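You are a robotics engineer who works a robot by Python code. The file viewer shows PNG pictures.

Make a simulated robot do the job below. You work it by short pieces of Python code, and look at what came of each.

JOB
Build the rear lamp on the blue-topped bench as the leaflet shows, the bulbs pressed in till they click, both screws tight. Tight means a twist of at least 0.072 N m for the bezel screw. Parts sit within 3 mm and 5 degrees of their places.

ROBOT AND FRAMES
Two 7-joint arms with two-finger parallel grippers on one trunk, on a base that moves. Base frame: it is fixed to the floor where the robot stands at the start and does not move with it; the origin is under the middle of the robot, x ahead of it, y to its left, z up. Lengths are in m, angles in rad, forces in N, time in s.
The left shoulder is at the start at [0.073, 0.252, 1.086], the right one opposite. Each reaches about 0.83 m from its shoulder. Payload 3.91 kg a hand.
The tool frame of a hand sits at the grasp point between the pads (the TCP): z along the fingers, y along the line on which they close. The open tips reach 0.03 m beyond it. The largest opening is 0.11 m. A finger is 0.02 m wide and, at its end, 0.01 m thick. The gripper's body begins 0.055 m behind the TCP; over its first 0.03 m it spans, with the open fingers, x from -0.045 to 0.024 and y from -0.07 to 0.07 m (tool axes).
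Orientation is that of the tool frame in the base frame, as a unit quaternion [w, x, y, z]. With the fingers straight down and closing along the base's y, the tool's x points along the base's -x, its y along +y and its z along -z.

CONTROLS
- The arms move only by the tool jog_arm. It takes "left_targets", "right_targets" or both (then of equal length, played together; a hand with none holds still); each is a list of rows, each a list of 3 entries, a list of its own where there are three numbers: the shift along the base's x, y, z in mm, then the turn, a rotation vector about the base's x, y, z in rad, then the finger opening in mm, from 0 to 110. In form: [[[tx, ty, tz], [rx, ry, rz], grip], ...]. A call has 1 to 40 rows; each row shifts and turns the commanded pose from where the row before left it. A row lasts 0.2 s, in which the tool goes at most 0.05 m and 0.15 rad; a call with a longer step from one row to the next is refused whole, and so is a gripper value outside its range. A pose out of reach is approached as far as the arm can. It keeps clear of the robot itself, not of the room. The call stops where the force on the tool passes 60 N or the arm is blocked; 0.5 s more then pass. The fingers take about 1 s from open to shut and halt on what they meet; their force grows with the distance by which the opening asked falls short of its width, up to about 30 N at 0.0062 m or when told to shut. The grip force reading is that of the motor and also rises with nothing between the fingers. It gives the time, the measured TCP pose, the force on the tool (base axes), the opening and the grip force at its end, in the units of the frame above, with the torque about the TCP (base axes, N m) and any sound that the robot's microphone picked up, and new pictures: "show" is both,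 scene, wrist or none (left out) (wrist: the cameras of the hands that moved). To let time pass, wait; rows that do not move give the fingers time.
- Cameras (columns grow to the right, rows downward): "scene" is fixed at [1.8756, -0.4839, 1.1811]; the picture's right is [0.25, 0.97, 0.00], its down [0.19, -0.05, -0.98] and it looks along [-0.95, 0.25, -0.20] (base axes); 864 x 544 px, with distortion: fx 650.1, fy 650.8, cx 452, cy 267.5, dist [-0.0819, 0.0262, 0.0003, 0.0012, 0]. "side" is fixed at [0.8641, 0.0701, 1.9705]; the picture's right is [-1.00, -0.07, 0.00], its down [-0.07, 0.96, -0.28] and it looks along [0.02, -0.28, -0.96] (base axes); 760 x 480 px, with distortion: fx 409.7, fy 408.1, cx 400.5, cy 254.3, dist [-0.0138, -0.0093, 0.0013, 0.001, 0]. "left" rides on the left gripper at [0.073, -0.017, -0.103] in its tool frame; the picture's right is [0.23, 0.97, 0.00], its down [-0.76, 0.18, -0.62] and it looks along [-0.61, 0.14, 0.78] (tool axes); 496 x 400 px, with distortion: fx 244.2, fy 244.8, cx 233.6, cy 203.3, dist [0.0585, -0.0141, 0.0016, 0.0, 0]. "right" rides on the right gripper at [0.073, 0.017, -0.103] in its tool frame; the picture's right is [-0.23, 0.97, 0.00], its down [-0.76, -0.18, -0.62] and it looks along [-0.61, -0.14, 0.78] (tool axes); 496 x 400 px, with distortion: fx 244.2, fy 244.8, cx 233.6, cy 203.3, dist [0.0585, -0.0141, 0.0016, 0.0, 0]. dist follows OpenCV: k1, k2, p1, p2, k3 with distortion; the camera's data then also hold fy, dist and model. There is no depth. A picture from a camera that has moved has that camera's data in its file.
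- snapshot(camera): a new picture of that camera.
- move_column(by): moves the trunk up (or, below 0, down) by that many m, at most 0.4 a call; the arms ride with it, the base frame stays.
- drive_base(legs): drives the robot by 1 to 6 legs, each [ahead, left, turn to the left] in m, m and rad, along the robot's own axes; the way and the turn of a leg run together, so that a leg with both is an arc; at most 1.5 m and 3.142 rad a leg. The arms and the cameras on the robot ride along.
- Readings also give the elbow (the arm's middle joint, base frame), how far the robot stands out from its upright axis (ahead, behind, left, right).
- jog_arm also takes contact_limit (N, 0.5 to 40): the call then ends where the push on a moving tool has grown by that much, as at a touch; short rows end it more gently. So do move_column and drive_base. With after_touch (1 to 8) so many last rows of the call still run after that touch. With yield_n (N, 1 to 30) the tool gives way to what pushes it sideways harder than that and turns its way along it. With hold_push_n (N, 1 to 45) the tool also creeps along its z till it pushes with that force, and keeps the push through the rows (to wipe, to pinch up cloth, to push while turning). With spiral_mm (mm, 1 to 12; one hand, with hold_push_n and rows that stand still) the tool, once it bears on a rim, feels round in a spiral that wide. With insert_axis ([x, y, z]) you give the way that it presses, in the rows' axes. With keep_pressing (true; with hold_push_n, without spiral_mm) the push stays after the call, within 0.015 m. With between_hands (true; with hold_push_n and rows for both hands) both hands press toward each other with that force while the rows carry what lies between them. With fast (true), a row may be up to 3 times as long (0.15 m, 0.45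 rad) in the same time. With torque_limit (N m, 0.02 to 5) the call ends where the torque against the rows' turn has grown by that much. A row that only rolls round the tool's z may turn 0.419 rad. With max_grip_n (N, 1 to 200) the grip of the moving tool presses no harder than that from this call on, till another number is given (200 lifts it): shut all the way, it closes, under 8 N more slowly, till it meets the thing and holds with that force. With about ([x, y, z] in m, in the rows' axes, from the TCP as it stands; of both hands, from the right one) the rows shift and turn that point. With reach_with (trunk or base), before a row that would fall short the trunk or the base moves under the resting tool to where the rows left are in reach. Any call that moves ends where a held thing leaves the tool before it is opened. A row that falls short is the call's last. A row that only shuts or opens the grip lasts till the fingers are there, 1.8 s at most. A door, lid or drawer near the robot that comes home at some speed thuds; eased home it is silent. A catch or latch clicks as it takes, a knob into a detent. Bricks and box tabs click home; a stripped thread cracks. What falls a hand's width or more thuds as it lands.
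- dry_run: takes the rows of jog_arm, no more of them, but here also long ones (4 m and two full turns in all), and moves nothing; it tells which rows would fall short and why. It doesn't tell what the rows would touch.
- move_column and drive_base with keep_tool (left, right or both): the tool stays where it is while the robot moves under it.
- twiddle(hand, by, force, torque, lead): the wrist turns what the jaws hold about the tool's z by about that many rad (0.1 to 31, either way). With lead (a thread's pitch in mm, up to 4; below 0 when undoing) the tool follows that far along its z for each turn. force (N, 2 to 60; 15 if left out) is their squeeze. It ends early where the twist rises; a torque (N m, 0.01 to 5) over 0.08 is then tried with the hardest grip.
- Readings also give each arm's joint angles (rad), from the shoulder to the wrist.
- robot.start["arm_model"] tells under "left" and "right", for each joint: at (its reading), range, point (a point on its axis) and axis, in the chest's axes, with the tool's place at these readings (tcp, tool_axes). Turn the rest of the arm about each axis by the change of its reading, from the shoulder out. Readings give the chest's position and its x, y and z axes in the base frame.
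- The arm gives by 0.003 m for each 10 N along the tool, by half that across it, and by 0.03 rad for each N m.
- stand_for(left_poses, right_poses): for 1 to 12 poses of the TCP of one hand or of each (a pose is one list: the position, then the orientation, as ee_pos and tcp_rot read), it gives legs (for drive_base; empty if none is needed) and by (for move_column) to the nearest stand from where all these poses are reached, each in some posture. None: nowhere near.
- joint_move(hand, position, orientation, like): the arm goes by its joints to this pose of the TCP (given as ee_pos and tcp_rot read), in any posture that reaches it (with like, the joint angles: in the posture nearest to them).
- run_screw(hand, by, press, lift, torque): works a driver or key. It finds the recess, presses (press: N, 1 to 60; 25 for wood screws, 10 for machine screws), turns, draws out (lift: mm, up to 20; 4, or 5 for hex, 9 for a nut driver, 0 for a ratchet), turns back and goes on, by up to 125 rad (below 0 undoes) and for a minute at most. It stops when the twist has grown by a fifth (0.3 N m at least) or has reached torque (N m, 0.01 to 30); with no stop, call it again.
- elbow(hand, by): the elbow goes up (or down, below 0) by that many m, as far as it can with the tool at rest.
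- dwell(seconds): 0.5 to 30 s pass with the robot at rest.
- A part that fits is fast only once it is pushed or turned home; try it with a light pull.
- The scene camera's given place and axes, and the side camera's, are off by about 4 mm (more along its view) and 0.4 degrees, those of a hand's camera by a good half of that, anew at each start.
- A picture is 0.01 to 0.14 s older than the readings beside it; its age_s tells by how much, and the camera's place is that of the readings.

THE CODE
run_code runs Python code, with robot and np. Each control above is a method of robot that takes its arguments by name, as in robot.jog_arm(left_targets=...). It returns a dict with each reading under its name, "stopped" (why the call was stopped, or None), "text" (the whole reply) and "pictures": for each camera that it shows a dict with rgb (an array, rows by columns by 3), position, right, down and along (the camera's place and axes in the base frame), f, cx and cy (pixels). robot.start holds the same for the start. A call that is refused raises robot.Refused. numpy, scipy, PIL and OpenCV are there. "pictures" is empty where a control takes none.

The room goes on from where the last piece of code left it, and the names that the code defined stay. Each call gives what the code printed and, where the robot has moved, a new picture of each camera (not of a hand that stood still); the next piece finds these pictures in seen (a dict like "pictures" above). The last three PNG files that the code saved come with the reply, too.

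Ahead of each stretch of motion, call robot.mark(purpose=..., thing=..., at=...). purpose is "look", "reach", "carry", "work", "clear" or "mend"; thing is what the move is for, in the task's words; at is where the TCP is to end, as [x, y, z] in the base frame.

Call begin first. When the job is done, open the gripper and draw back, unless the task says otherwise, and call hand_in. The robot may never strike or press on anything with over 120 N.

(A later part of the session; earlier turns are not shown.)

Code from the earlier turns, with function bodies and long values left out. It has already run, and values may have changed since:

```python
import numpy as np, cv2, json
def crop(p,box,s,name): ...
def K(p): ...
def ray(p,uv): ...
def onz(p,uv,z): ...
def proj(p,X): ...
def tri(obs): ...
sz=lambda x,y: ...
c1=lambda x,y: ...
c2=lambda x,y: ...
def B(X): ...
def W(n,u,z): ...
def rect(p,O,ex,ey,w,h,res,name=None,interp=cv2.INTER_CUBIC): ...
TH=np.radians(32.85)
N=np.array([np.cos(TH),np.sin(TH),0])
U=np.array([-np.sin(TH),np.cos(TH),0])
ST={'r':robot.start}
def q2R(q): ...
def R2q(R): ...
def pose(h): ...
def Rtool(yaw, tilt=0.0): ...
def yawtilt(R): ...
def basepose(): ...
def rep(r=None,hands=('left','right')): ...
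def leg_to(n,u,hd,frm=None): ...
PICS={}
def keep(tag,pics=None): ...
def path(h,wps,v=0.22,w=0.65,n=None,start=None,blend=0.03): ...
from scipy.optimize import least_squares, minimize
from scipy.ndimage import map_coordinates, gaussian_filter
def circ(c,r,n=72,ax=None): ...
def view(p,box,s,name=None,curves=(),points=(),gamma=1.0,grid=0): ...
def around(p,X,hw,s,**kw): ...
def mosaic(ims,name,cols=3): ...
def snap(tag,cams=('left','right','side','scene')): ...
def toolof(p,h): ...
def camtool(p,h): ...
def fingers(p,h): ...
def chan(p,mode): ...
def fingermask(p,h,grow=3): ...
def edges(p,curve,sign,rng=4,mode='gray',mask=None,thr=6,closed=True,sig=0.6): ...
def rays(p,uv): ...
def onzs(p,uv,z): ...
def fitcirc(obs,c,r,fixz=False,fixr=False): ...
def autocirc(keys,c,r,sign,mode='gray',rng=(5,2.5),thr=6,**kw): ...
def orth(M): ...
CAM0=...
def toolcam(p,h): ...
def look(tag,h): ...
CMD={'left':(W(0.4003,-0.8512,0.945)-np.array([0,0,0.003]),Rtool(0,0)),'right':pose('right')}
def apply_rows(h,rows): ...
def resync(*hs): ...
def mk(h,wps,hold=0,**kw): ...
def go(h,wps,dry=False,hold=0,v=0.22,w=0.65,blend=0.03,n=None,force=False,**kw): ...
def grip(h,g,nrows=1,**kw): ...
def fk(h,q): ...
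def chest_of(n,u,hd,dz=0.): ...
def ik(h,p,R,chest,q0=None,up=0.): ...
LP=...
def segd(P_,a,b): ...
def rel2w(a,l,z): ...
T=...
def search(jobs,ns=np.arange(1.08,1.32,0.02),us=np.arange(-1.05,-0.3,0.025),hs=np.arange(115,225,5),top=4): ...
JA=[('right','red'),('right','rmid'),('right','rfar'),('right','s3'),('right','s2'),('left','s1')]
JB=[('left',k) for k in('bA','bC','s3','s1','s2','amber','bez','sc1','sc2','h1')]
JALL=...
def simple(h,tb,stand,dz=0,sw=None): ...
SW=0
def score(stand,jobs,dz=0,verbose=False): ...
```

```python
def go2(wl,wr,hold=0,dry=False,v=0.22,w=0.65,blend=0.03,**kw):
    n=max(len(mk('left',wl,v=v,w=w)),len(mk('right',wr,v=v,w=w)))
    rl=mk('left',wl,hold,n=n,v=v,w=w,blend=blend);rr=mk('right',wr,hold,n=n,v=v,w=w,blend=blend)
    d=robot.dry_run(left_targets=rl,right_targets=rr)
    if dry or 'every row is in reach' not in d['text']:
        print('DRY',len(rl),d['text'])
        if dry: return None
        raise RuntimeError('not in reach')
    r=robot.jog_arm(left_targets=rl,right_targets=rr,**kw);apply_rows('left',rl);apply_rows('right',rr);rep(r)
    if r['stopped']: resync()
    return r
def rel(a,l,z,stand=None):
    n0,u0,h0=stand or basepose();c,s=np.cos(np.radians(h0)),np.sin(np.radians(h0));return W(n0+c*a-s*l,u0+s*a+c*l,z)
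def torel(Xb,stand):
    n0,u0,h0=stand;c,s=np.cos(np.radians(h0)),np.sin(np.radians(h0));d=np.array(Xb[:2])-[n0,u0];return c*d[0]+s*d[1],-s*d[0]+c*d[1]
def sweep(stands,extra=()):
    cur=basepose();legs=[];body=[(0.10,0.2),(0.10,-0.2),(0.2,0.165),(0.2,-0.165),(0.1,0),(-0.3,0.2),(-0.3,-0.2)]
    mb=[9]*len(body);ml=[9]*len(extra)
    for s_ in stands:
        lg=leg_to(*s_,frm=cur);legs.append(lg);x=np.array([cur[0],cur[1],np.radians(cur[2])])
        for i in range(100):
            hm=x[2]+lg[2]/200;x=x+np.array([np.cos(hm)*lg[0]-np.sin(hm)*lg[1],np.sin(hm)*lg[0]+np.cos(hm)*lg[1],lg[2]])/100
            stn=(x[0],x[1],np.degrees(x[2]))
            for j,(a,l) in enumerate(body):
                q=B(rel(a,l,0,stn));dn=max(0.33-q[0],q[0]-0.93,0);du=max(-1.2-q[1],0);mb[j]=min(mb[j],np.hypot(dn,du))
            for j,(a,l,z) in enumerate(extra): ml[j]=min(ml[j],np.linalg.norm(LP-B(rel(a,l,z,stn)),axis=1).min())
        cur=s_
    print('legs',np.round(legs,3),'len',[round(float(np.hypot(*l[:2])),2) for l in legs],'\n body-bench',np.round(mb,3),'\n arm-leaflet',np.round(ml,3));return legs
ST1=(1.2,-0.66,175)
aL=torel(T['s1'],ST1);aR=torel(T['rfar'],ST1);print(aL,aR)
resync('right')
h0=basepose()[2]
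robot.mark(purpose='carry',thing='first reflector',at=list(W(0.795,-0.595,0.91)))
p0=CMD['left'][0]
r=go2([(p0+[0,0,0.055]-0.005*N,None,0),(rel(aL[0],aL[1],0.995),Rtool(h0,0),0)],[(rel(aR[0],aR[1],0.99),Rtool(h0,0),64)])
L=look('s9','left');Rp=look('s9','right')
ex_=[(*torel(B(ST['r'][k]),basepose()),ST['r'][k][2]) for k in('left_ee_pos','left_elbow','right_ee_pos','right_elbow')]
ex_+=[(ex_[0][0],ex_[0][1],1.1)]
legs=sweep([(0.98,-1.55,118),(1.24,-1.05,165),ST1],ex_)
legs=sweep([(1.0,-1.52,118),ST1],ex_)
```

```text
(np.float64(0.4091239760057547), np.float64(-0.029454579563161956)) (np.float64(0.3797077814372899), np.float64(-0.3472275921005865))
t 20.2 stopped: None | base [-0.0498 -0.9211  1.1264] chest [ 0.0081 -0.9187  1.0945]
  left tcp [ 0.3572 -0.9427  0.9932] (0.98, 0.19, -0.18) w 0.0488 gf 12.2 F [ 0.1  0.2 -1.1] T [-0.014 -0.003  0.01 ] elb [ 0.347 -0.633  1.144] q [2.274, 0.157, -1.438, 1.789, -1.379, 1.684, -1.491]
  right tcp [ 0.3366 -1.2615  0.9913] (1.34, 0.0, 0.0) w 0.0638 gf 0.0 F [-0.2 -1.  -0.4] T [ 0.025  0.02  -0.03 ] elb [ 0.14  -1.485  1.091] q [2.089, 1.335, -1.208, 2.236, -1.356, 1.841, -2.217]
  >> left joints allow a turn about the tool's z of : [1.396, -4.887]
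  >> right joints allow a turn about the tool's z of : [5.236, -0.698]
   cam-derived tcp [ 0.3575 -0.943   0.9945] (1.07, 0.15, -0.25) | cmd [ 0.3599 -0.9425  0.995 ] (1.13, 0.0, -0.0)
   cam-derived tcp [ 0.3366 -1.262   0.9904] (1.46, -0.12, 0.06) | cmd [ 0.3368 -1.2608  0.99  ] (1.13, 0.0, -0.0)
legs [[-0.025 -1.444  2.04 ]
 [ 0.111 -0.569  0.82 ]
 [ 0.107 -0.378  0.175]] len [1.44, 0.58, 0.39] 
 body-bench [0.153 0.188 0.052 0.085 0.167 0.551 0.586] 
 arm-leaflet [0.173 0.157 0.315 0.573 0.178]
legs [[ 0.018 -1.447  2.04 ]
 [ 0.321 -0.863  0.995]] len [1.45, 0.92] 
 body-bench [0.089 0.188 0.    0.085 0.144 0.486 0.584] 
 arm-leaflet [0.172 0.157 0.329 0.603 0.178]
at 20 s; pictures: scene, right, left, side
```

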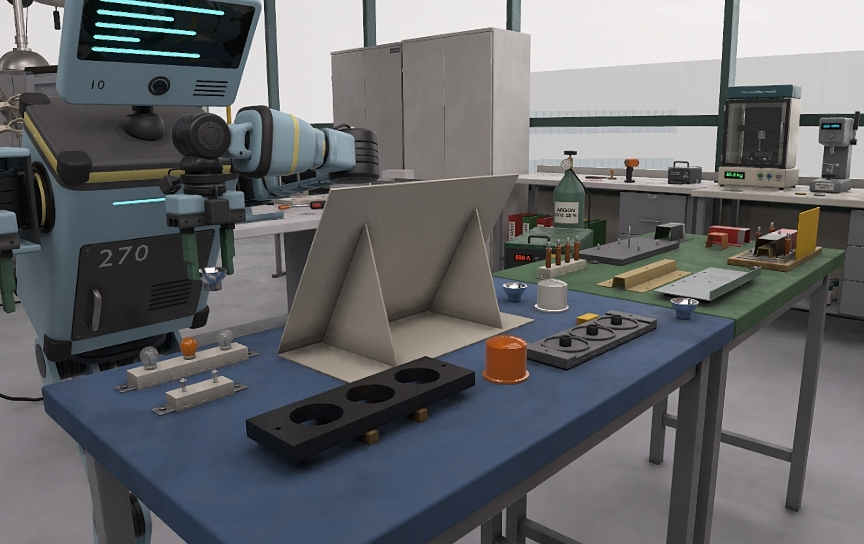

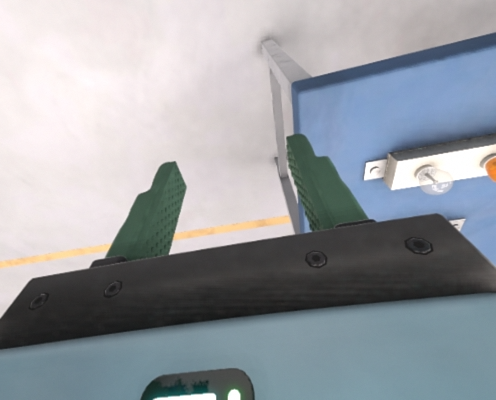

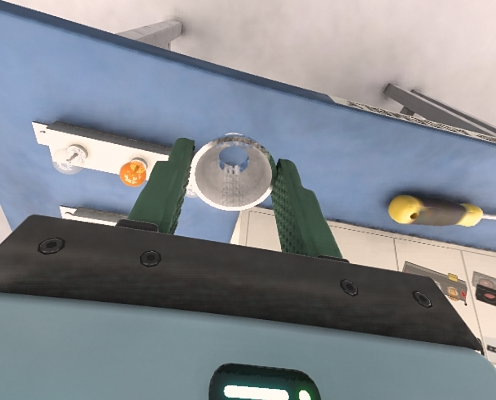

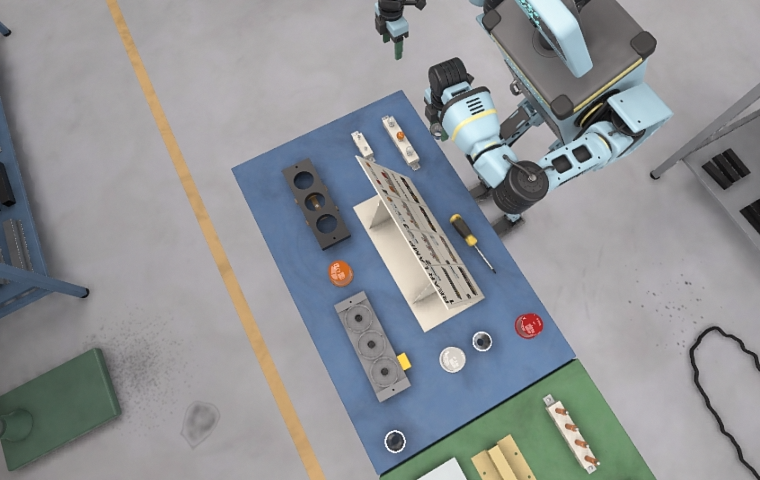

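```python
keep('s9f',{k:seen[k] for k in('side','scene')})
legs=sweep([(0.98,-1.55,118),(1.25,-1.05,165)],ex_)
r=robot.drive_base(legs=legs);rep(r)
resync();L=look('s10','left');Rp=look('s10','right')
```

```text
legs [[-0.025 -1.444  2.04 ]
 [ 0.103 -0.575  0.82 ]] len [1.44, 0.58] 
 body-bench [0.163 0.204 0.06  0.099 0.171 0.561 0.593] 
 arm-leaflet [0.173 0.255 0.375 0.605 0.224]
t 38.4 stopped: None | base [   1.2691   -1.0695 -196.143 ] chest [ 1.2109 -1.0536  1.0947]
  left tcp [ 0.884  -0.9271  0.9957] (163.7, -0.21, 0.15) w 0.0488 gf 11.5 F [0.1 0.1 0.9] T [-0.011 -0.017  0.03 ] elb [ 0.805 -1.222  1.145] q [2.274, 0.154, -1.44, 1.782, -1.374, 1.689, -1.494]
  right tcp [ 1.0012 -0.6274  0.9909] (164.06, 0.0, 0.0) w 0.0638 gf 0.0 F [ 0.1 -0.1  0.6] T [ 0.025  0.02  -0.01 ] elb [ 1.25  -0.471  1.092] q [2.089, 1.335, -1.208, 2.238, -1.356, 1.843, -2.215]
  >> cut short : leg 1
   cam-derived tcp [ 0.8835 -0.9262  0.9946] (163.76, -0.26, 0.19) | cmd [ 0.8835 -0.9262  0.9946] (163.76, -0.26, 0.19)
   cam-derived tcp [ 1.0025 -0.6288  0.9914] (164.19, -0.09, 0.03) | cmd [ 1.0025 -0.6288  0.9914] (164.19, -0.09, 0.03)
at 38 s; pictures: scene, right, left, side
```

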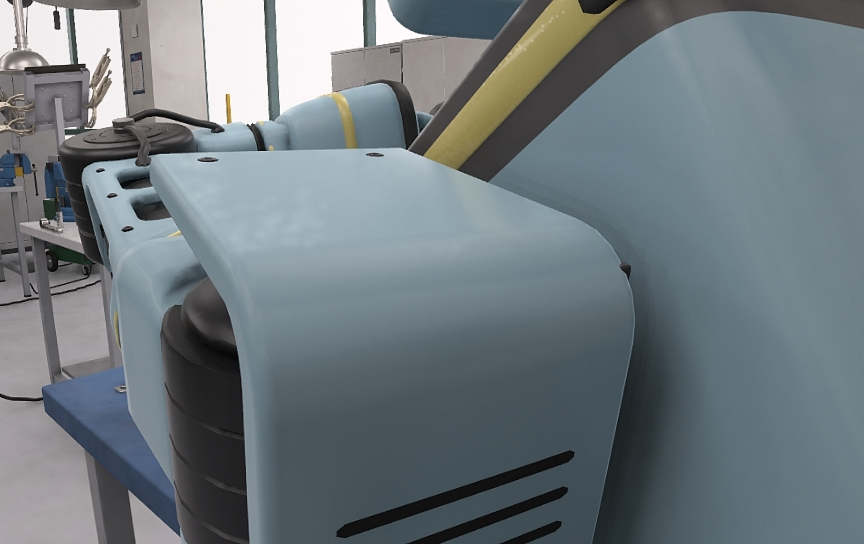

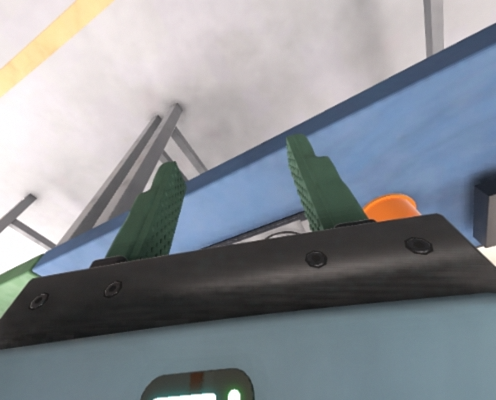

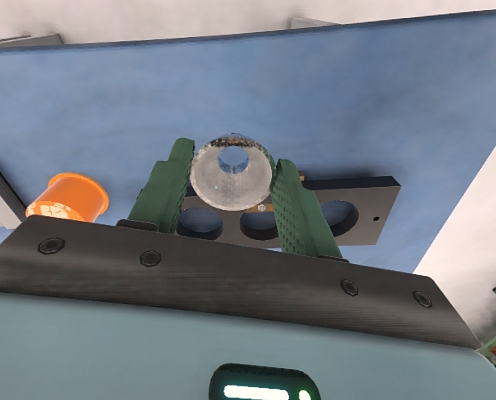

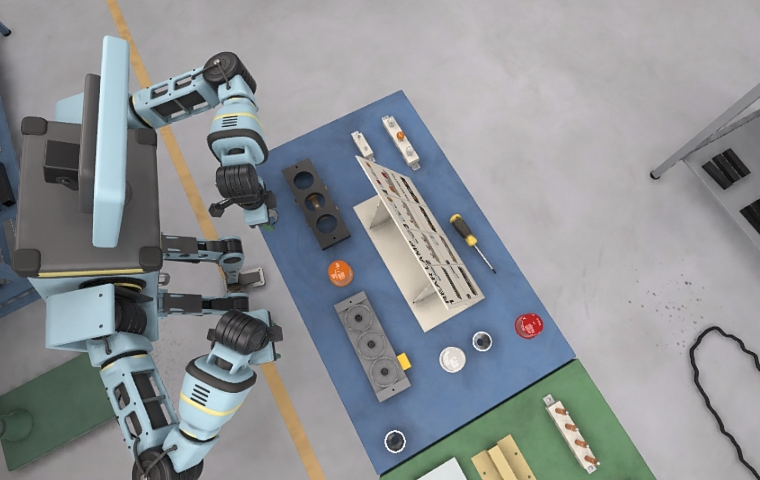

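```python
print([l for l in r['text'].split('\n') if 'leg' in l or 'cut' in l or 'sound' in l])
def basepose():
    x,y,h=ST['r']['robot x, y, heading']; b=B([x,y,0]); return float(b[0]),float(b[1]),float((np.degrees(h-TH)+60)%360-60)
keep('s10f',{k:seen[k] for k in('side',)})
legs=sweep([ST1],ex_)
r=robot.drive_base(legs=legs);rep(r)
resync();L=look('s11','left');Rp=look('s11','right')
view(L,(0,20,496,280),3,'l.png',grid=20);view(Rp,(0,20,496,280),3,'r.png',grid=20)
```

```text
['cut short: leg 1']
legs [[ 0.143 -0.391  0.194]] len [0.42] 
 body-bench [0.153 0.188 0.056 0.085 0.17  0.551 0.586] 
 arm-leaflet [0.216 0.157 0.322 0.588 0.178]
t 42.7 stopped: None | base [  1.1972  -0.6538 175.2016] chest [ 1.1444 -0.6472  1.0953]
  left tcp [ 0.7974 -0.5855  0.9951] (175.17, -0.22, 0.06) w 0.0488 gf 12.1 F [ 0.4 -0.5 -0.4] T [-0.033 -0.014  0.   ] elb [ 0.777 -0.894  1.144] q [2.274, 0.154, -1.44, 1.782, -1.374, 1.689, -1.494]
  right tcp [ 0.8529 -0.2702  0.9916] (175.39, 0.11, -0.03) w 0.0638 gf 0.1 F [ 1.2  0.  -0.1] T [ 0.014 -0.033 -0.03 ] elb [ 1.071 -0.067  1.095] q [2.089, 1.335, -1.208, 2.238, -1.356, 1.843, -2.215]
   cam-derived tcp [ 0.7989 -0.5861  0.9962] (175.04, -0.27, 0.1) | cmd [ 0.7989 -0.5861  0.9962] (175.04, -0.27, 0.1)
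   cam-derived tcp [ 0.8532 -0.2709  0.9906] (175.45, -0.08, -0.0) | cmd [ 0.8532 -0.2709  0.9906] (175.45, -0.08, -0.0)
at 43 s; pictures: scene, right, left, side, l.png, r.png
```

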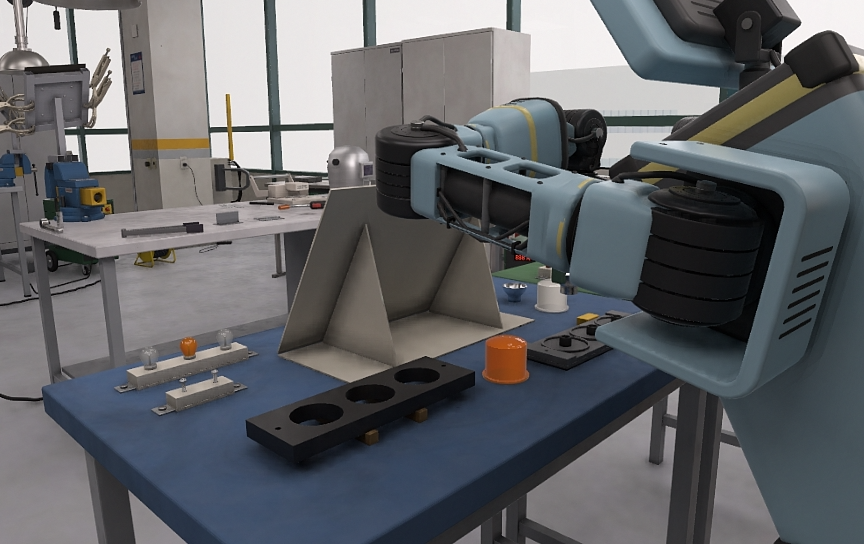

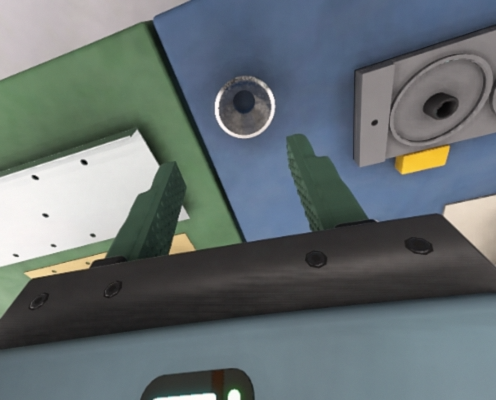

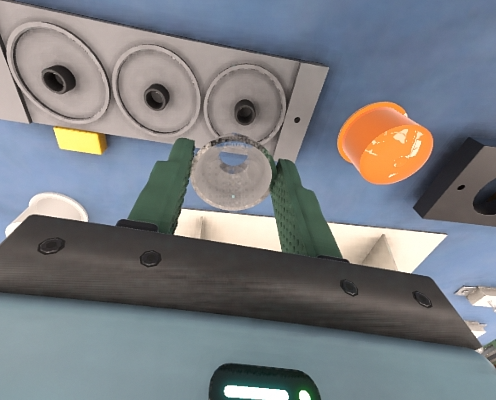

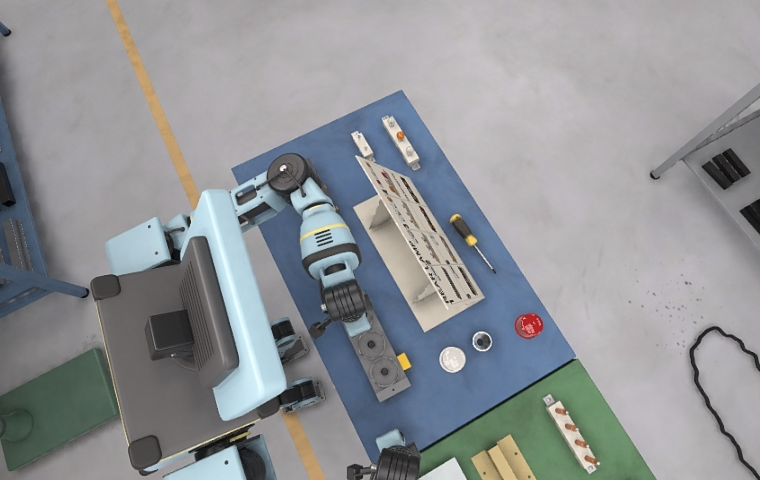

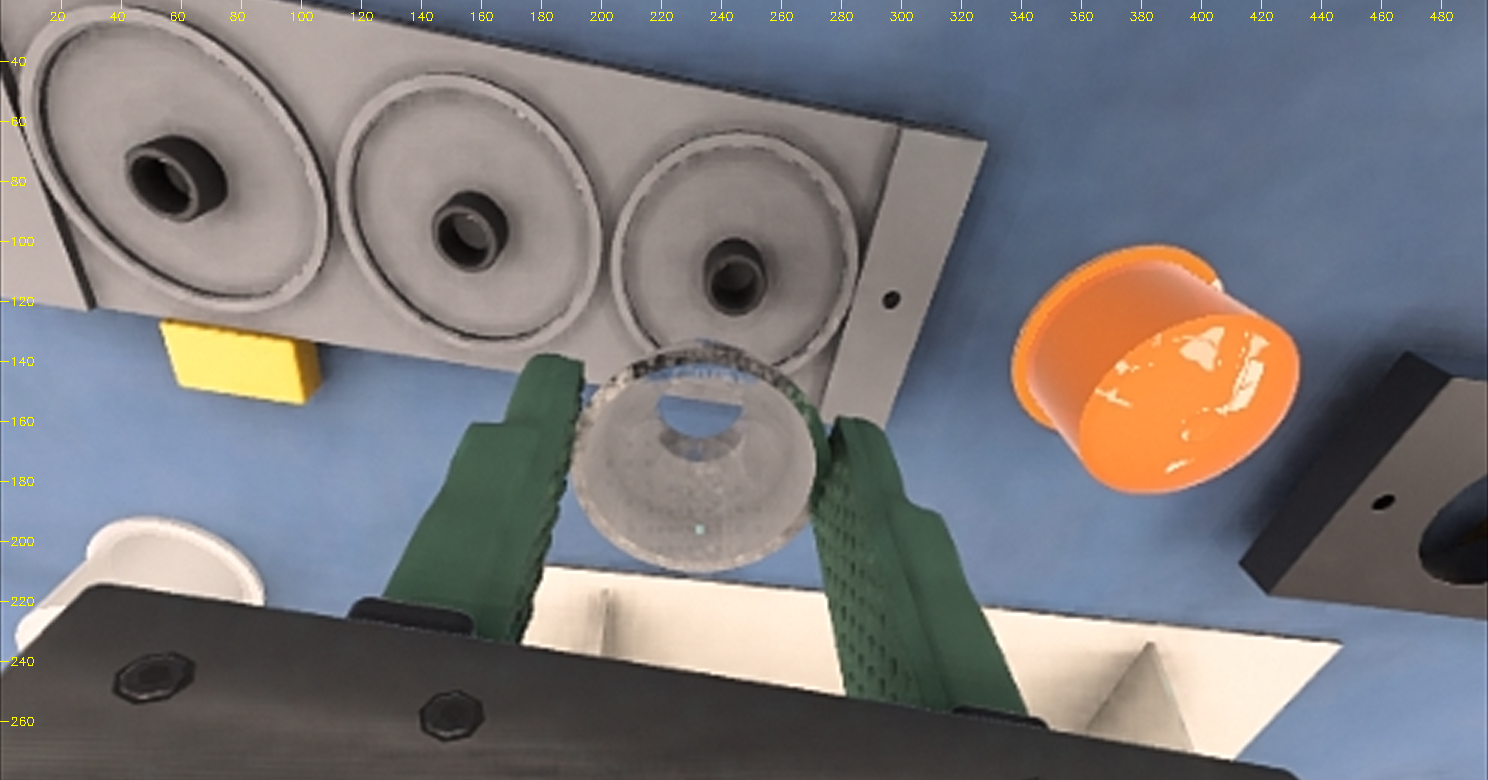

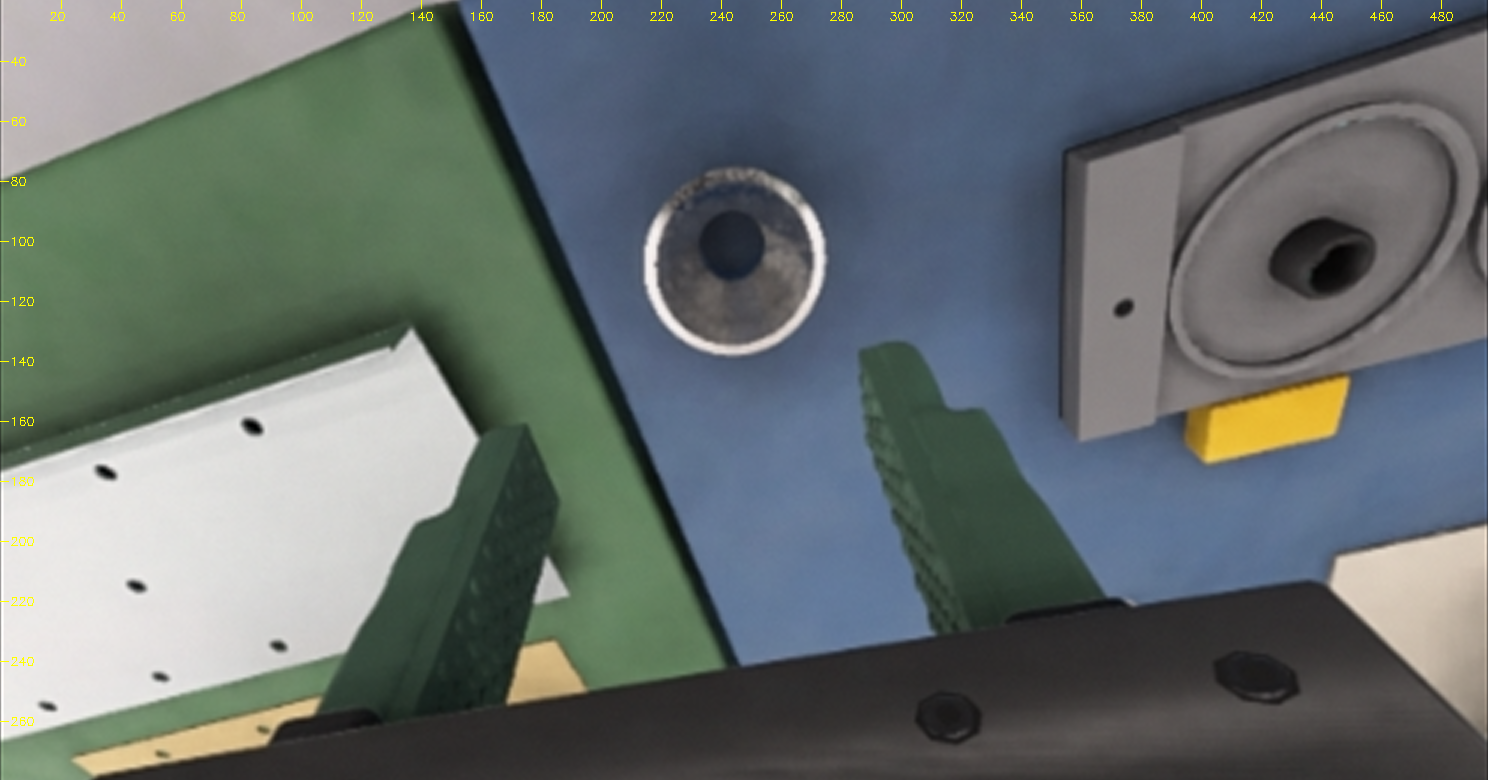

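```python
L=PICS['s11_left'];Rp=PICS['s11_right']
print('sock3',*[B(x) if i==0 else x for i,x in enumerate(tri([(L,(53.5,81)),(Rp,(446,107.5))]))])
print('tab corner',*[B(x) if i==0 else x for i,x in enumerate(tri([(L,(59,148.3)),(Rp,(402,174))]))])
print('tab corner2',*[B(x) if i==0 else x for i,x in enumerate(tri([(L,(101,154)),(Rp,(444.5,164.7))]))])
print('step corner',*[B(x) if i==0 else x for i,x in enumerate(tri([(L,(28,122.5)),(Rp,(384.5,161))]))])
view(L,(0,10,170,170),8,'a.png',grid=10,gamma=0.75);view(L,(170,40,340,190),8,'b.png',grid=10,gamma=0.75);view(Rp,(340,30,496,190),8,'c.png',grid=10,gamma=0.7)
```

```text
sock3 [ 0.8046 -0.4404  0.8798] [0.0007, 0.0007]
tab corner [ 0.7372 -0.4197  0.8689] [0.0004, 0.0004]
tab corner2 [ 0.7362 -0.4583  0.8684] [0.0001, 0.0001]
step corner [ 0.7606 -0.401   0.8704] [0.0001, 0.0001]
at 43 s; pictures: a.png, b.png, c.png
```

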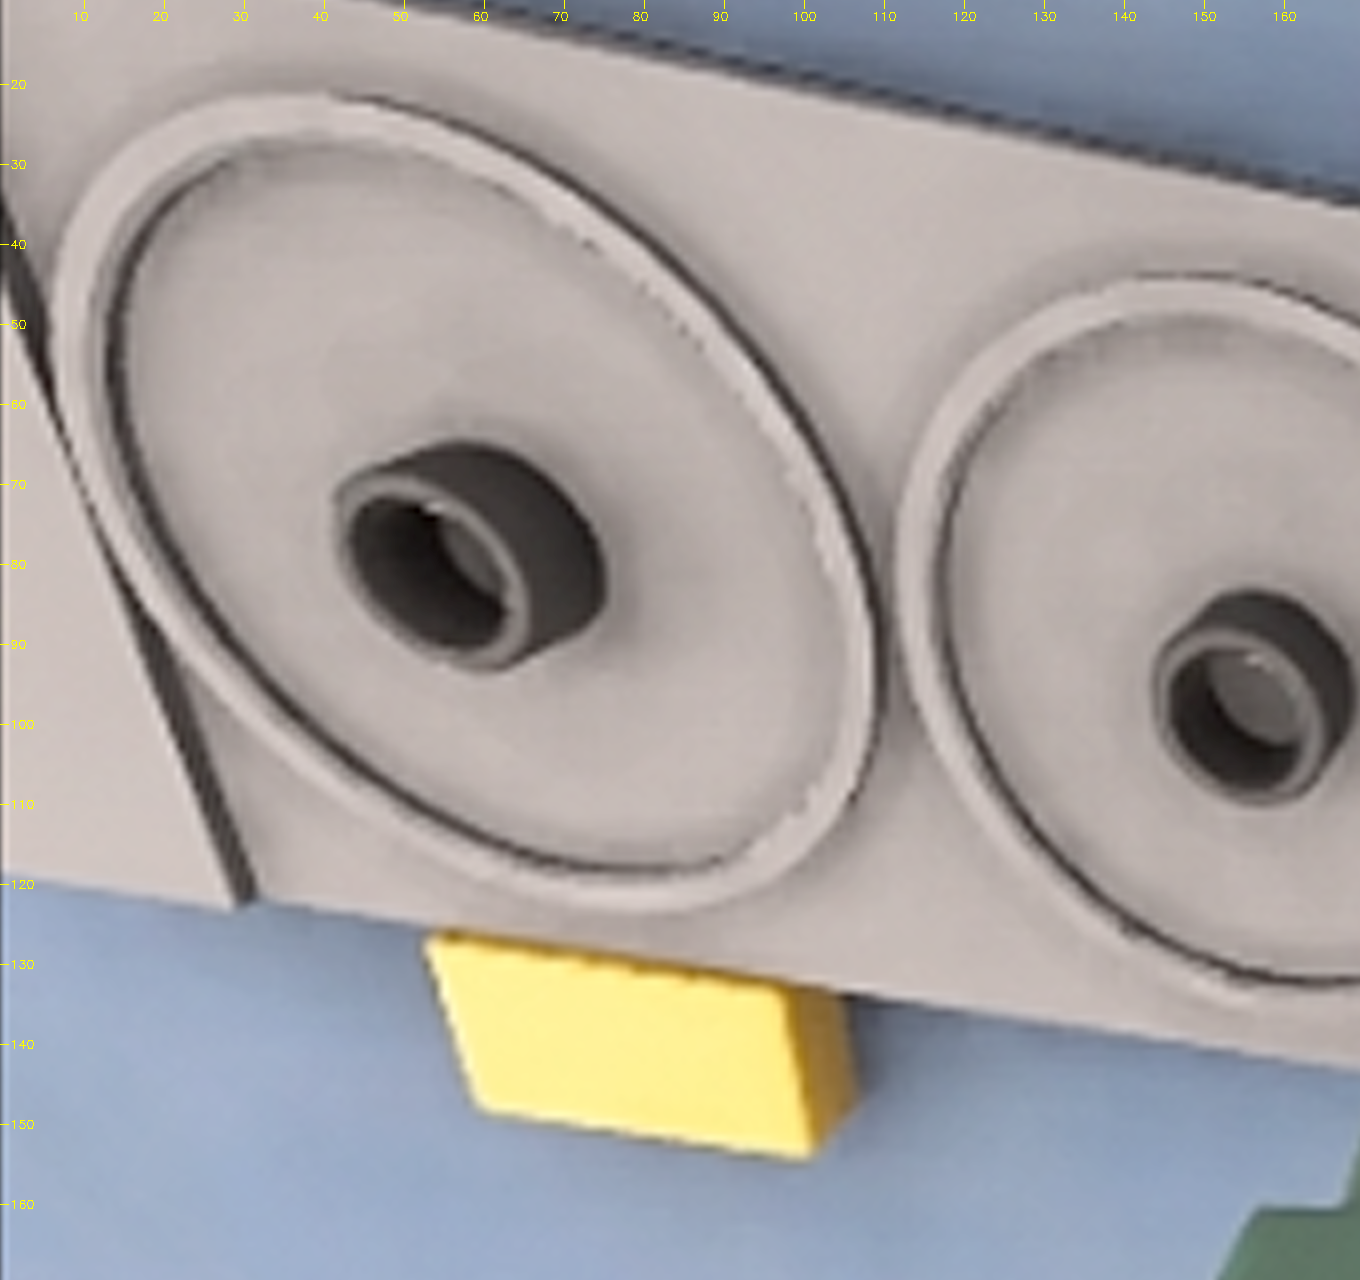

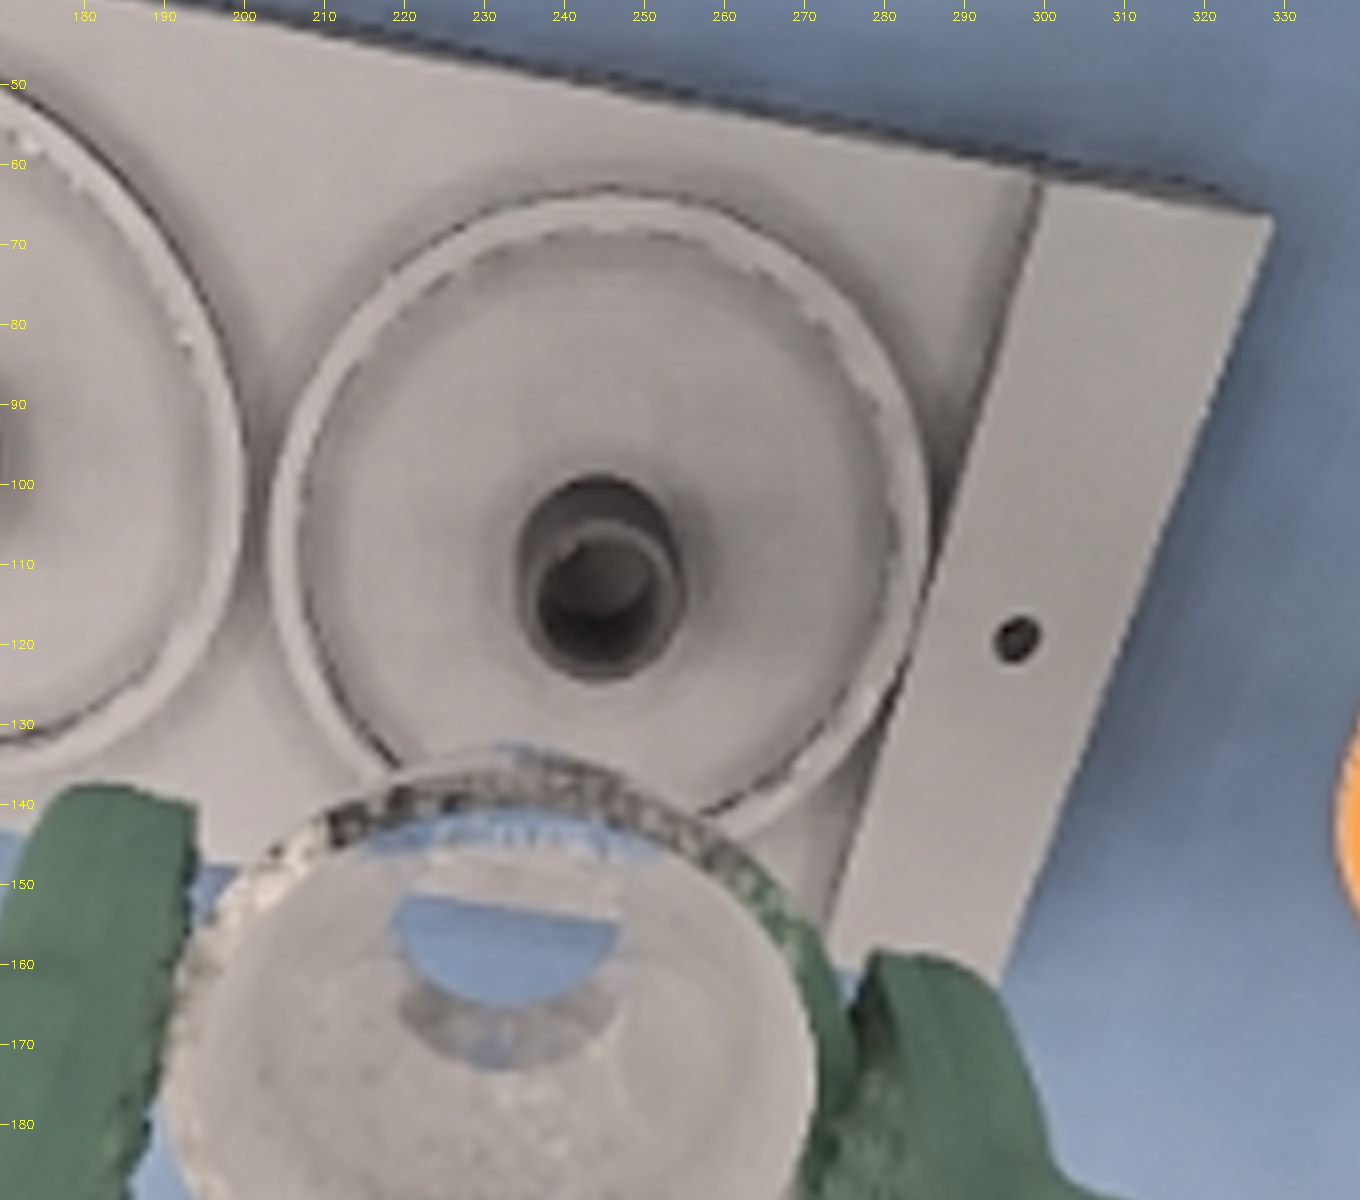

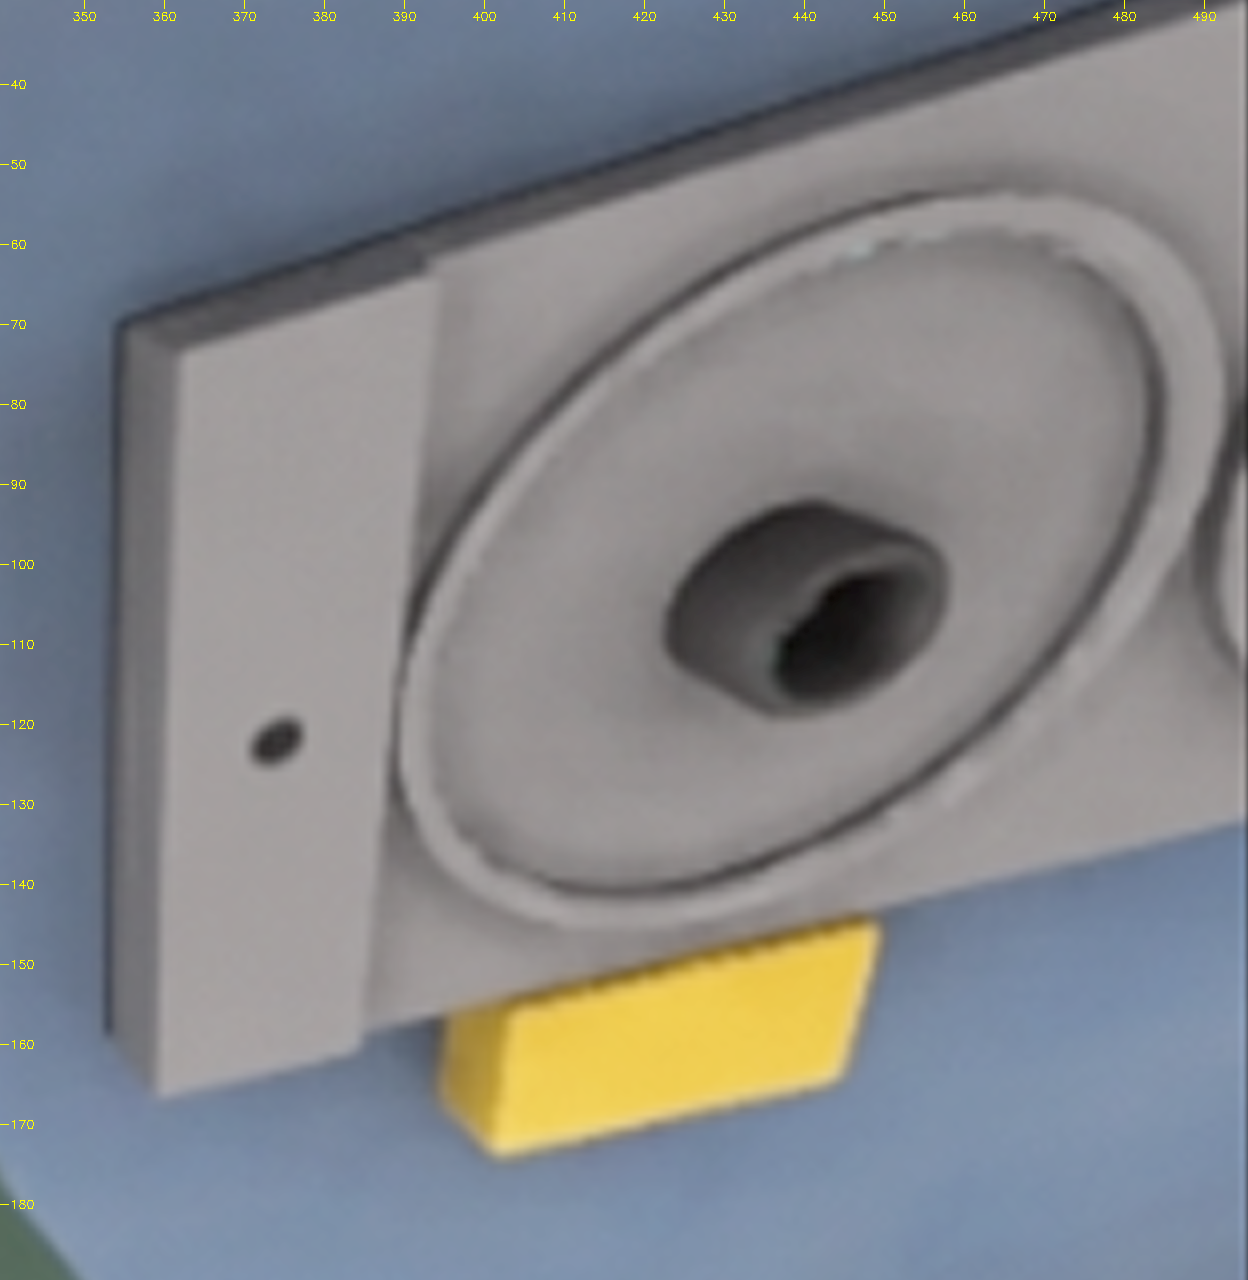

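```python
def hull(p,cs):
    uv=np.concatenate([proj(p,c) for c in cs]).astype(np.float32);H=cv2.convexHull(uv)[:,0].astype(float)
    H=np.vstack([H,H[:1]]);d=np.r_[0,np.cumsum(np.linalg.norm(np.diff(H,axis=0),axis=1))];s=np.linspace(0,d[-1],max(40,int(d[-1])),endpoint=False)
    return np.stack([np.interp(s,d,H[:,0]),np.interp(s,d,H[:,1])],1)
def edges2(p,uv,sign,rng=3,mode='gray',mask=None,thr=6,sig=0.6):
    g=gaussian_filter(chan(p,mode),sig)
    t=np.roll(uv,-1,0)-np.roll(uv,1,0);nr=np.stack([t[:,1],-t[:,0]],1);nr/=np.linalg.norm(nr,axis=1)[:,None]
    if np.mean(np.sum(nr*(uv-uv.mean(0)),1))<0: nr=-nr
    s=np.arange(-rng,rng+.01,0.1);out=[]
    for q,nn in zip(uv,nr):
        P_=q+s[:,None]*nn
        if P_.min()<1 or P_[:,0].max()>g.shape[1]-2 or P_[:,1].max()>g.shape[0]-2: continue
        v=map_coordinates(g,[P_[:,1],P_[:,0]],order=3,prefilter=False);dv=np.gradient(v,s);dv=np.abs(dv) if sign==0 else dv*sign;i=np.argmax(dv)
        if i in(0,len(s)-1) or dv[i]<thr: continue
        if mask is not None and mask[int(round(P_[i,1])),int(round(P_[i,0]))]: continue
        out.append(P_[i])
    return np.array(out).reshape(-1,2)
def cyld(p,e,c,z0,z1):
    a=onzs(p,e,z0)[:,:2]-c[:2];b=onzs(p,e,z1)[:,:2]-c[:2];d=b-a
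    s=np.clip(-(a*d).sum(1)/(d*d).sum(1),0,1);return np.linalg.norm(a+s[:,None]*d,axis=1)
def hpos(x,du,dn=0,z=0.):
    a=x[2];return W(x[0]+dn*np.cos(a)-du*np.sin(a),x[1]+du*np.cos(a)+dn*np.sin(a),z)
def fit_sockets(obs,x0,free=(0,1,2,3,4,5,6),rngs=(3,1.5)):
    # x: n,u,yaw,pitch,zfloor,ztop,r ; obs: list of (key,[socket indices -1,0,1])
    x=np.array(x0,float)
    for rg in rngs:
        E=[]
        for k,ids in obs:
            p=PICS[k];m=fingermask(p,k.split('_')[1])
            for i in ids:
                E.append((p,i,edges2(p,hull(p,[circ(hpos(x,i*x[3],0,z),x[6]) for z in(x[4],x[5])]),1,rg,'gray',m,8)))
        def f(y):
            xx=x.copy();xx[list(free)]=y
            return np.concatenate([cyld(p,e,hpos(xx,i*xx[3]),xx[4],xx[5])-xx[6] for p,i,e in E if len(e)])*1000
        s=least_squares(f,x[list(free)],loss='soft_l1',f_scale=0.2,x_scale=1e-3);x[list(free)]=s.x
    return x,float(np.median(np.abs(s.fun))),[len(e[2]) for e in E]
print(B(onz(L,(244.5,114.5),0.88)),B(onz(L,(155,99),0.88)),B(onz(L,(53.5,81),0.88)))
HX=np.array([0.803,-0.517,-0.02,0.077,0.866,0.88,0.009])
HX,e,n_=fit_sockets([('s11_left',[-1,0,1]),('s11_right',[1])],HX,rngs=(4,2,1.5));print(HX,e,n_)
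print('left only',fit_sockets([('s11_left',[-1,0,1])],HX,free=(0,1,2,3,4,6)))
print('holes',B(onz(L,(296.6,119.4),0.870)),B(onz(Rp,(374,122.2),0.870)))
print('corners',[B(onz(L,uv,0.870)) for uv in[(328.5,66.5),(300,62.3)]],[B(onz(Rp,uv,0.870)) for uv in[(362,73.5),(359.3,166.5),(394,64)]])
# reflector in hand
def inhand_circ(k,c_tool,r,sign,mode='R',fixz=False,fixr=True,rng=(3,1.5),thr=6,usemask=True):
    p=PICS[k];h=k.split('_')[1]
    q=dict(p);t,Rc=CAM0[h];F=np.diag([1.,-1,-1])   # tool frame flipped so that z is up
    q.update(position=F@t,right=F@Rc[:,0],down=F@Rc[:,1],along=F@Rc[:,2]);c=F@np.array(c_tool)
    for rg in rng:
        e=edges(q,circ(c,r),sign,rg,mode,fingermask(p,h,2) if usemask else None,thr);c,r,er=fitcirc([(q,e)],c,r,fixz=fixz,fixr=fixr)
    return F@c,r,er,len(e)
for k in('s7_left','s8_left','s9_left','s10_left','s11_left'):
    print(k,'rim',inhand_circ(k,[0,0,0.0156],0.025,0,'R'),'\n     hole',inhand_circ(k,[0,0,0.034],0.0098,0,'R',fixz=True,fixr=False))
```

```text
[ 0.8012 -0.5959  0.88  ] [ 0.8027 -0.5186  0.88  ] [ 0.8039 -0.4402  0.88  ]
[ 0.8024 -0.5183 -0.021   0.0779  0.8661  0.8782  0.0094] 0.2096991933911146 [74, 78, 95, 96]
left only (array([ 0.8024, -0.5183, -0.0185,  0.0778,  0.867 ,  0.8782,  0.0095]), 0.11853726727850504, [74, 77, 94])
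holes [ 0.8002 -0.6459  0.87  ] [ 0.8057 -0.3898  0.87  ]
corners [array([ 0.8451, -0.6584,  0.87  ]), array([ 0.8449, -0.6344,  0.87  ])] [array([ 0.8508, -0.379 ,  0.87  ]), array([ 0.7615, -0.3776,  0.87  ]), array([ 0.8498, -0.4023,  0.87  ])]
s7_left rim (array([-0.0014, -0.0005,  0.0165]), 0.025, 0.07409026650327319, 69) 
     hole (array([ 0.0001, -0.0008,  0.034 ]), np.float64(0.009731488690319319), 0.06372623060926785, 72)
s8_left rim (array([-0.0013, -0.0001,  0.0163]), 0.025, 0.07461535459953039, 57) 
     hole (array([ 0.0002, -0.0004,  0.034 ]), np.float64(0.00972016270641359), 0.0583842252002793, 72)
s9_left rim (array([-0.001 , -0.0001,  0.0162]), 0.025, 0.13830062343561655, 53) 
     hole (array([ 0.0004, -0.0003,  0.034 ]), np.float64(0.009784462737230307), 0.20841865418997751, 58)
s10_left rim (array([-0.0012, -0.0001,  0.0165]), 0.025, 0.08721543668697637, 47) 
     hole (array([ 0.0003, -0.0004,  0.034 ]), np.float64(0.009799452998447205), 0.11817649369075776, 69)
s11_left rim (array([-0.0018,  0.    ,  0.0172]), 0.025, 0.07703098184463214, 49) 
     hole (array([ 0.0003, -0.0004,  0.034 ]), np.float64(0.009885509678324574), 0.0915878177821976, 46)
at 43 s; pictures: none, as the robot has not moved
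```

```python
import matplotlib; matplotlib.use('Agg'); import matplotlib.pyplot as plt
fig,axs=plt.subplots(3,2,figsize=(14,11));axs=axs.ravel()
for ax,(k,i) in zip(axs,[('s11_left',1),('s11_left',0),('s11_left',-1),('s11_right',1)]):
    p=PICS[k];c=hpos(HX,i*HX[3],0,0.869);g=chan(p,'gray');rs=np.arange(0.028,0.042,0.0001);an=np.radians(np.arange(0,360,2))
    G=c+rs[:,None,None]*(np.cos(an)[None,:,None]*N+np.sin(an)[None,:,None]*U)
    uv=proj(p,G.reshape(-1,3));v=map_coordinates(g,[uv[:,1],uv[:,0]],order=3).reshape(len(rs),len(an))
    ax.imshow(v,extent=[0,360,42,28],aspect='auto',cmap='gray');d=B(p['position']-c)
    ax.set_title(f"{k} {i} cam az {np.degrees(np.arctan2(d[1],d[0]))%360:.0f} tan {np.hypot(d[0],d[1])/d[2]:.2f}")
plt.tight_layout();plt.savefig('rings.png')
```

```text
Traceback (most recent call last):
  File "code24", line 2, in <module>
    import matplotlib; matplotlib.use('Agg'); import matplotlib.pyplot as plt
    ^^^^^^^^^^^^^^^^^
ModuleNotFoundError: No module named 'matplotlib'
at 43 s; pictures: none, as the robot has not moved
```

```python
def unroll(p,c,r0,r1,name=''):
    g=chan(p,'gray');rs=np.linspace(r0,r1,280);an=np.radians(np.arange(0,360,0.5))
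    G=c+rs[:,None,None]*(np.cos(an)[None,:,None]*N+np.sin(an)[None,:,None]*U)
    uv=proj(p,G.reshape(-1,3));v=map_coordinates(g,[uv[:,1],uv[:,0]],order=3).reshape(len(rs),len(an))
    im=np.repeat(np.clip(v*1.3,0,255).astype(np.uint8)[...,None],3,2).copy();d=B(p['position']-c)
    for r in np.arange(np.ceil(r0*1000),r1*1000,1):
        y=int((r/1000-r0)/(r1-r0)*279);[cv2.line(im,(x,y),(x+6,y),(255,255,0),1) for x in range(0,720,90)];cv2.putText(im,str(int(r)),(8,y+4),0,0.35,(255,255,0),1)
    az=np.degrees(np.arctan2(d[1],d[0]))%360
    cv2.line(im,(int(az*2),0),(int(az*2),20),(255,0,0),2)
    cv2.putText(im,f"{name} az {az:.0f} tan {np.hypot(d[0],d[1])/d[2]:.2f}",(250,275),0,0.5,(0,255,0),1);return im
mosaic([unroll(PICS[k],hpos(HX,i*HX[3],0,0.869),0.028,0.042,k+str(i)) for k,i in[('s11_left',1),('s11_left',0),('s11_left',-1),('s11_right',1)]],'rings.png',2)
```

```text
at 43 s; pictures: rings.png
```

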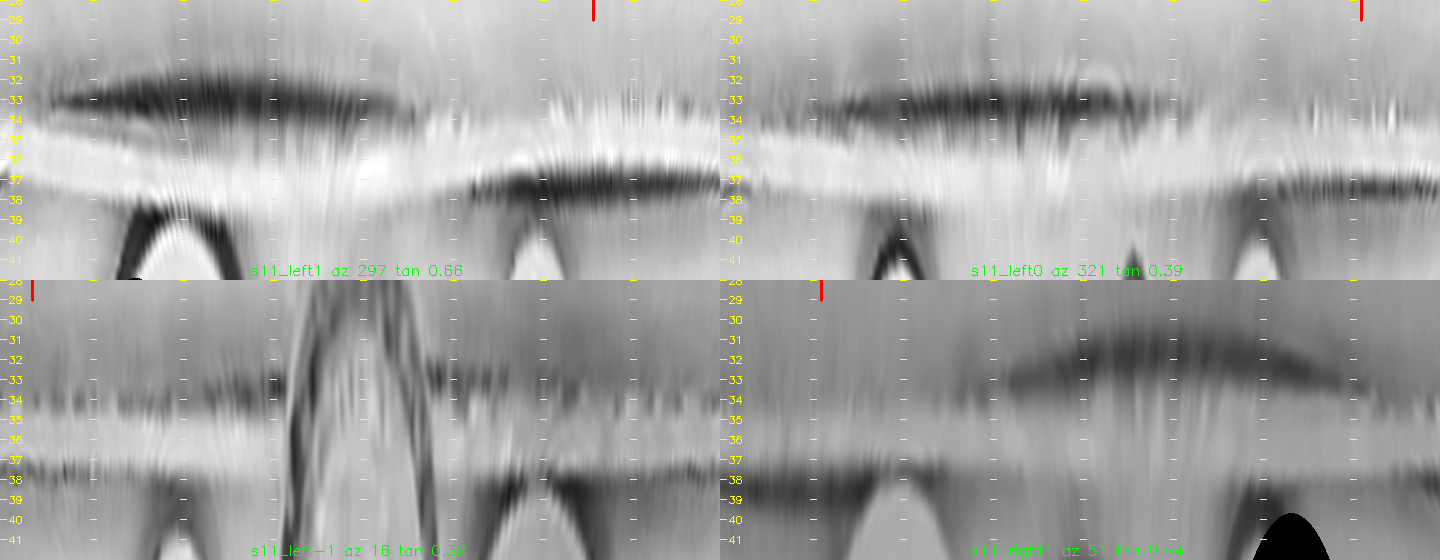

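```python
ZB=0.8535
RF,rr,e,n_=autocirc(['s11_right'],W(0.857,-0.280,0.8833),0.025,-1,'R',fixz=True);print(B(RF),rr,e,n_)
def sock(i,z): return hpos(HX,i*HX[3],0,z)
offL=np.array([-0.0012,-0.0002,0.0463])
RL=Rtool(175,0);RR=Rtool(175,0)
robot.mark(purpose='carry',thing='first reflector',at=list(sock(-1,0.866)-RL@offL))
r=go2([(sock(-1,0.897)-RL@offL,RL,0)],[(RF+[0,0,0.048],RR,64)],hold=1,v=0.15)
L=look('s12','left');Rp=look('s12','right')
def housing_curves(x):
    cs=[np.concatenate([circ(hpos(x,i*x[3],0,x[5]),x[6],36) for i in(-1,0,1)]),np.concatenate([circ(hpos(x,i*x[3],0,x[4]),x[6],36) for i in(-1,0,1)]),
        np.concatenate([circ(hpos(x,i*x[3],0,x[4]+0.0035),0.0375,90) for i in(-1,0,1)]),np.concatenate([circ(hpos(x,s*0.128,0,x[4]+0.004),0.0025,16) for s in(-1,1)])]
    return cs
view(L,(0,20,400,240),3.6,'l.png',curves=housing_curves(HX),grid=20,gamma=0.8)
c_,rr,e,n_=autocirc(['s12_right'],RF,0.025,-1,'R',fixz=True);print(B(c_),rr,e,n_)
view(Rp,(100,20,496,240),3.6,'r.png',curves=housing_curves(HX)+[circ(RF,0.025)],grid=20,gamma=0.8)
```

```text
[ 0.858  -0.2817  0.8833] 0.025128346012717965 0.05718242242574653 [71]
t 44.0 stopped: None | base [  1.1972  -0.6536 175.2016] chest [ 1.1446 -0.6474  1.0953]
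  left tcp [ 0.8012 -0.5968  0.9416] (175.17, -0.11, 0.03) w 0.0488 gf 11.8 F [ 0.1  0.5 -0.2] T [ 0.025 -0.016  0.01 ] elb [ 0.772 -0.902  1.115] q [2.189, 0.19, -1.51, 1.862, -1.471, 1.623, -1.468]
  right tcp [ 0.8577 -0.2827  0.9325] (174.92, -0.14, -0.08) w 0.0638 gf 0.2 F [-0.8  0.  -0.3] T [ 0.    0.   -0.03] elb [ 1.076 -0.071  1.078] q [1.957, 1.354, -1.269, 2.311, -1.491, 1.707, -2.178]
  >> left joints allow a turn about the tool's z of : [1.396, -4.538]
  >> right joints allow a turn about the tool's z of : [5.061, -0.698]
   cam-derived tcp [ 0.8015 -0.5962  0.941 ] (175.03, -0.16, 0.2) | cmd [ 0.802  -0.5964  0.9433] (175.0, 0.0, -0.0)
   cam-derived tcp [ 0.8593 -0.2821  0.933 ] (174.82, -0.13, -0.12) | cmd [ 0.858  -0.2817  0.9313] (175.0, 0.0, -0.0)
[ 0.8584 -0.2812  0.8833] 0.025329695452015667 0.1015027104341315 [71]
at 44 s; pictures: scene, right, left, side, l.png, r.png
```

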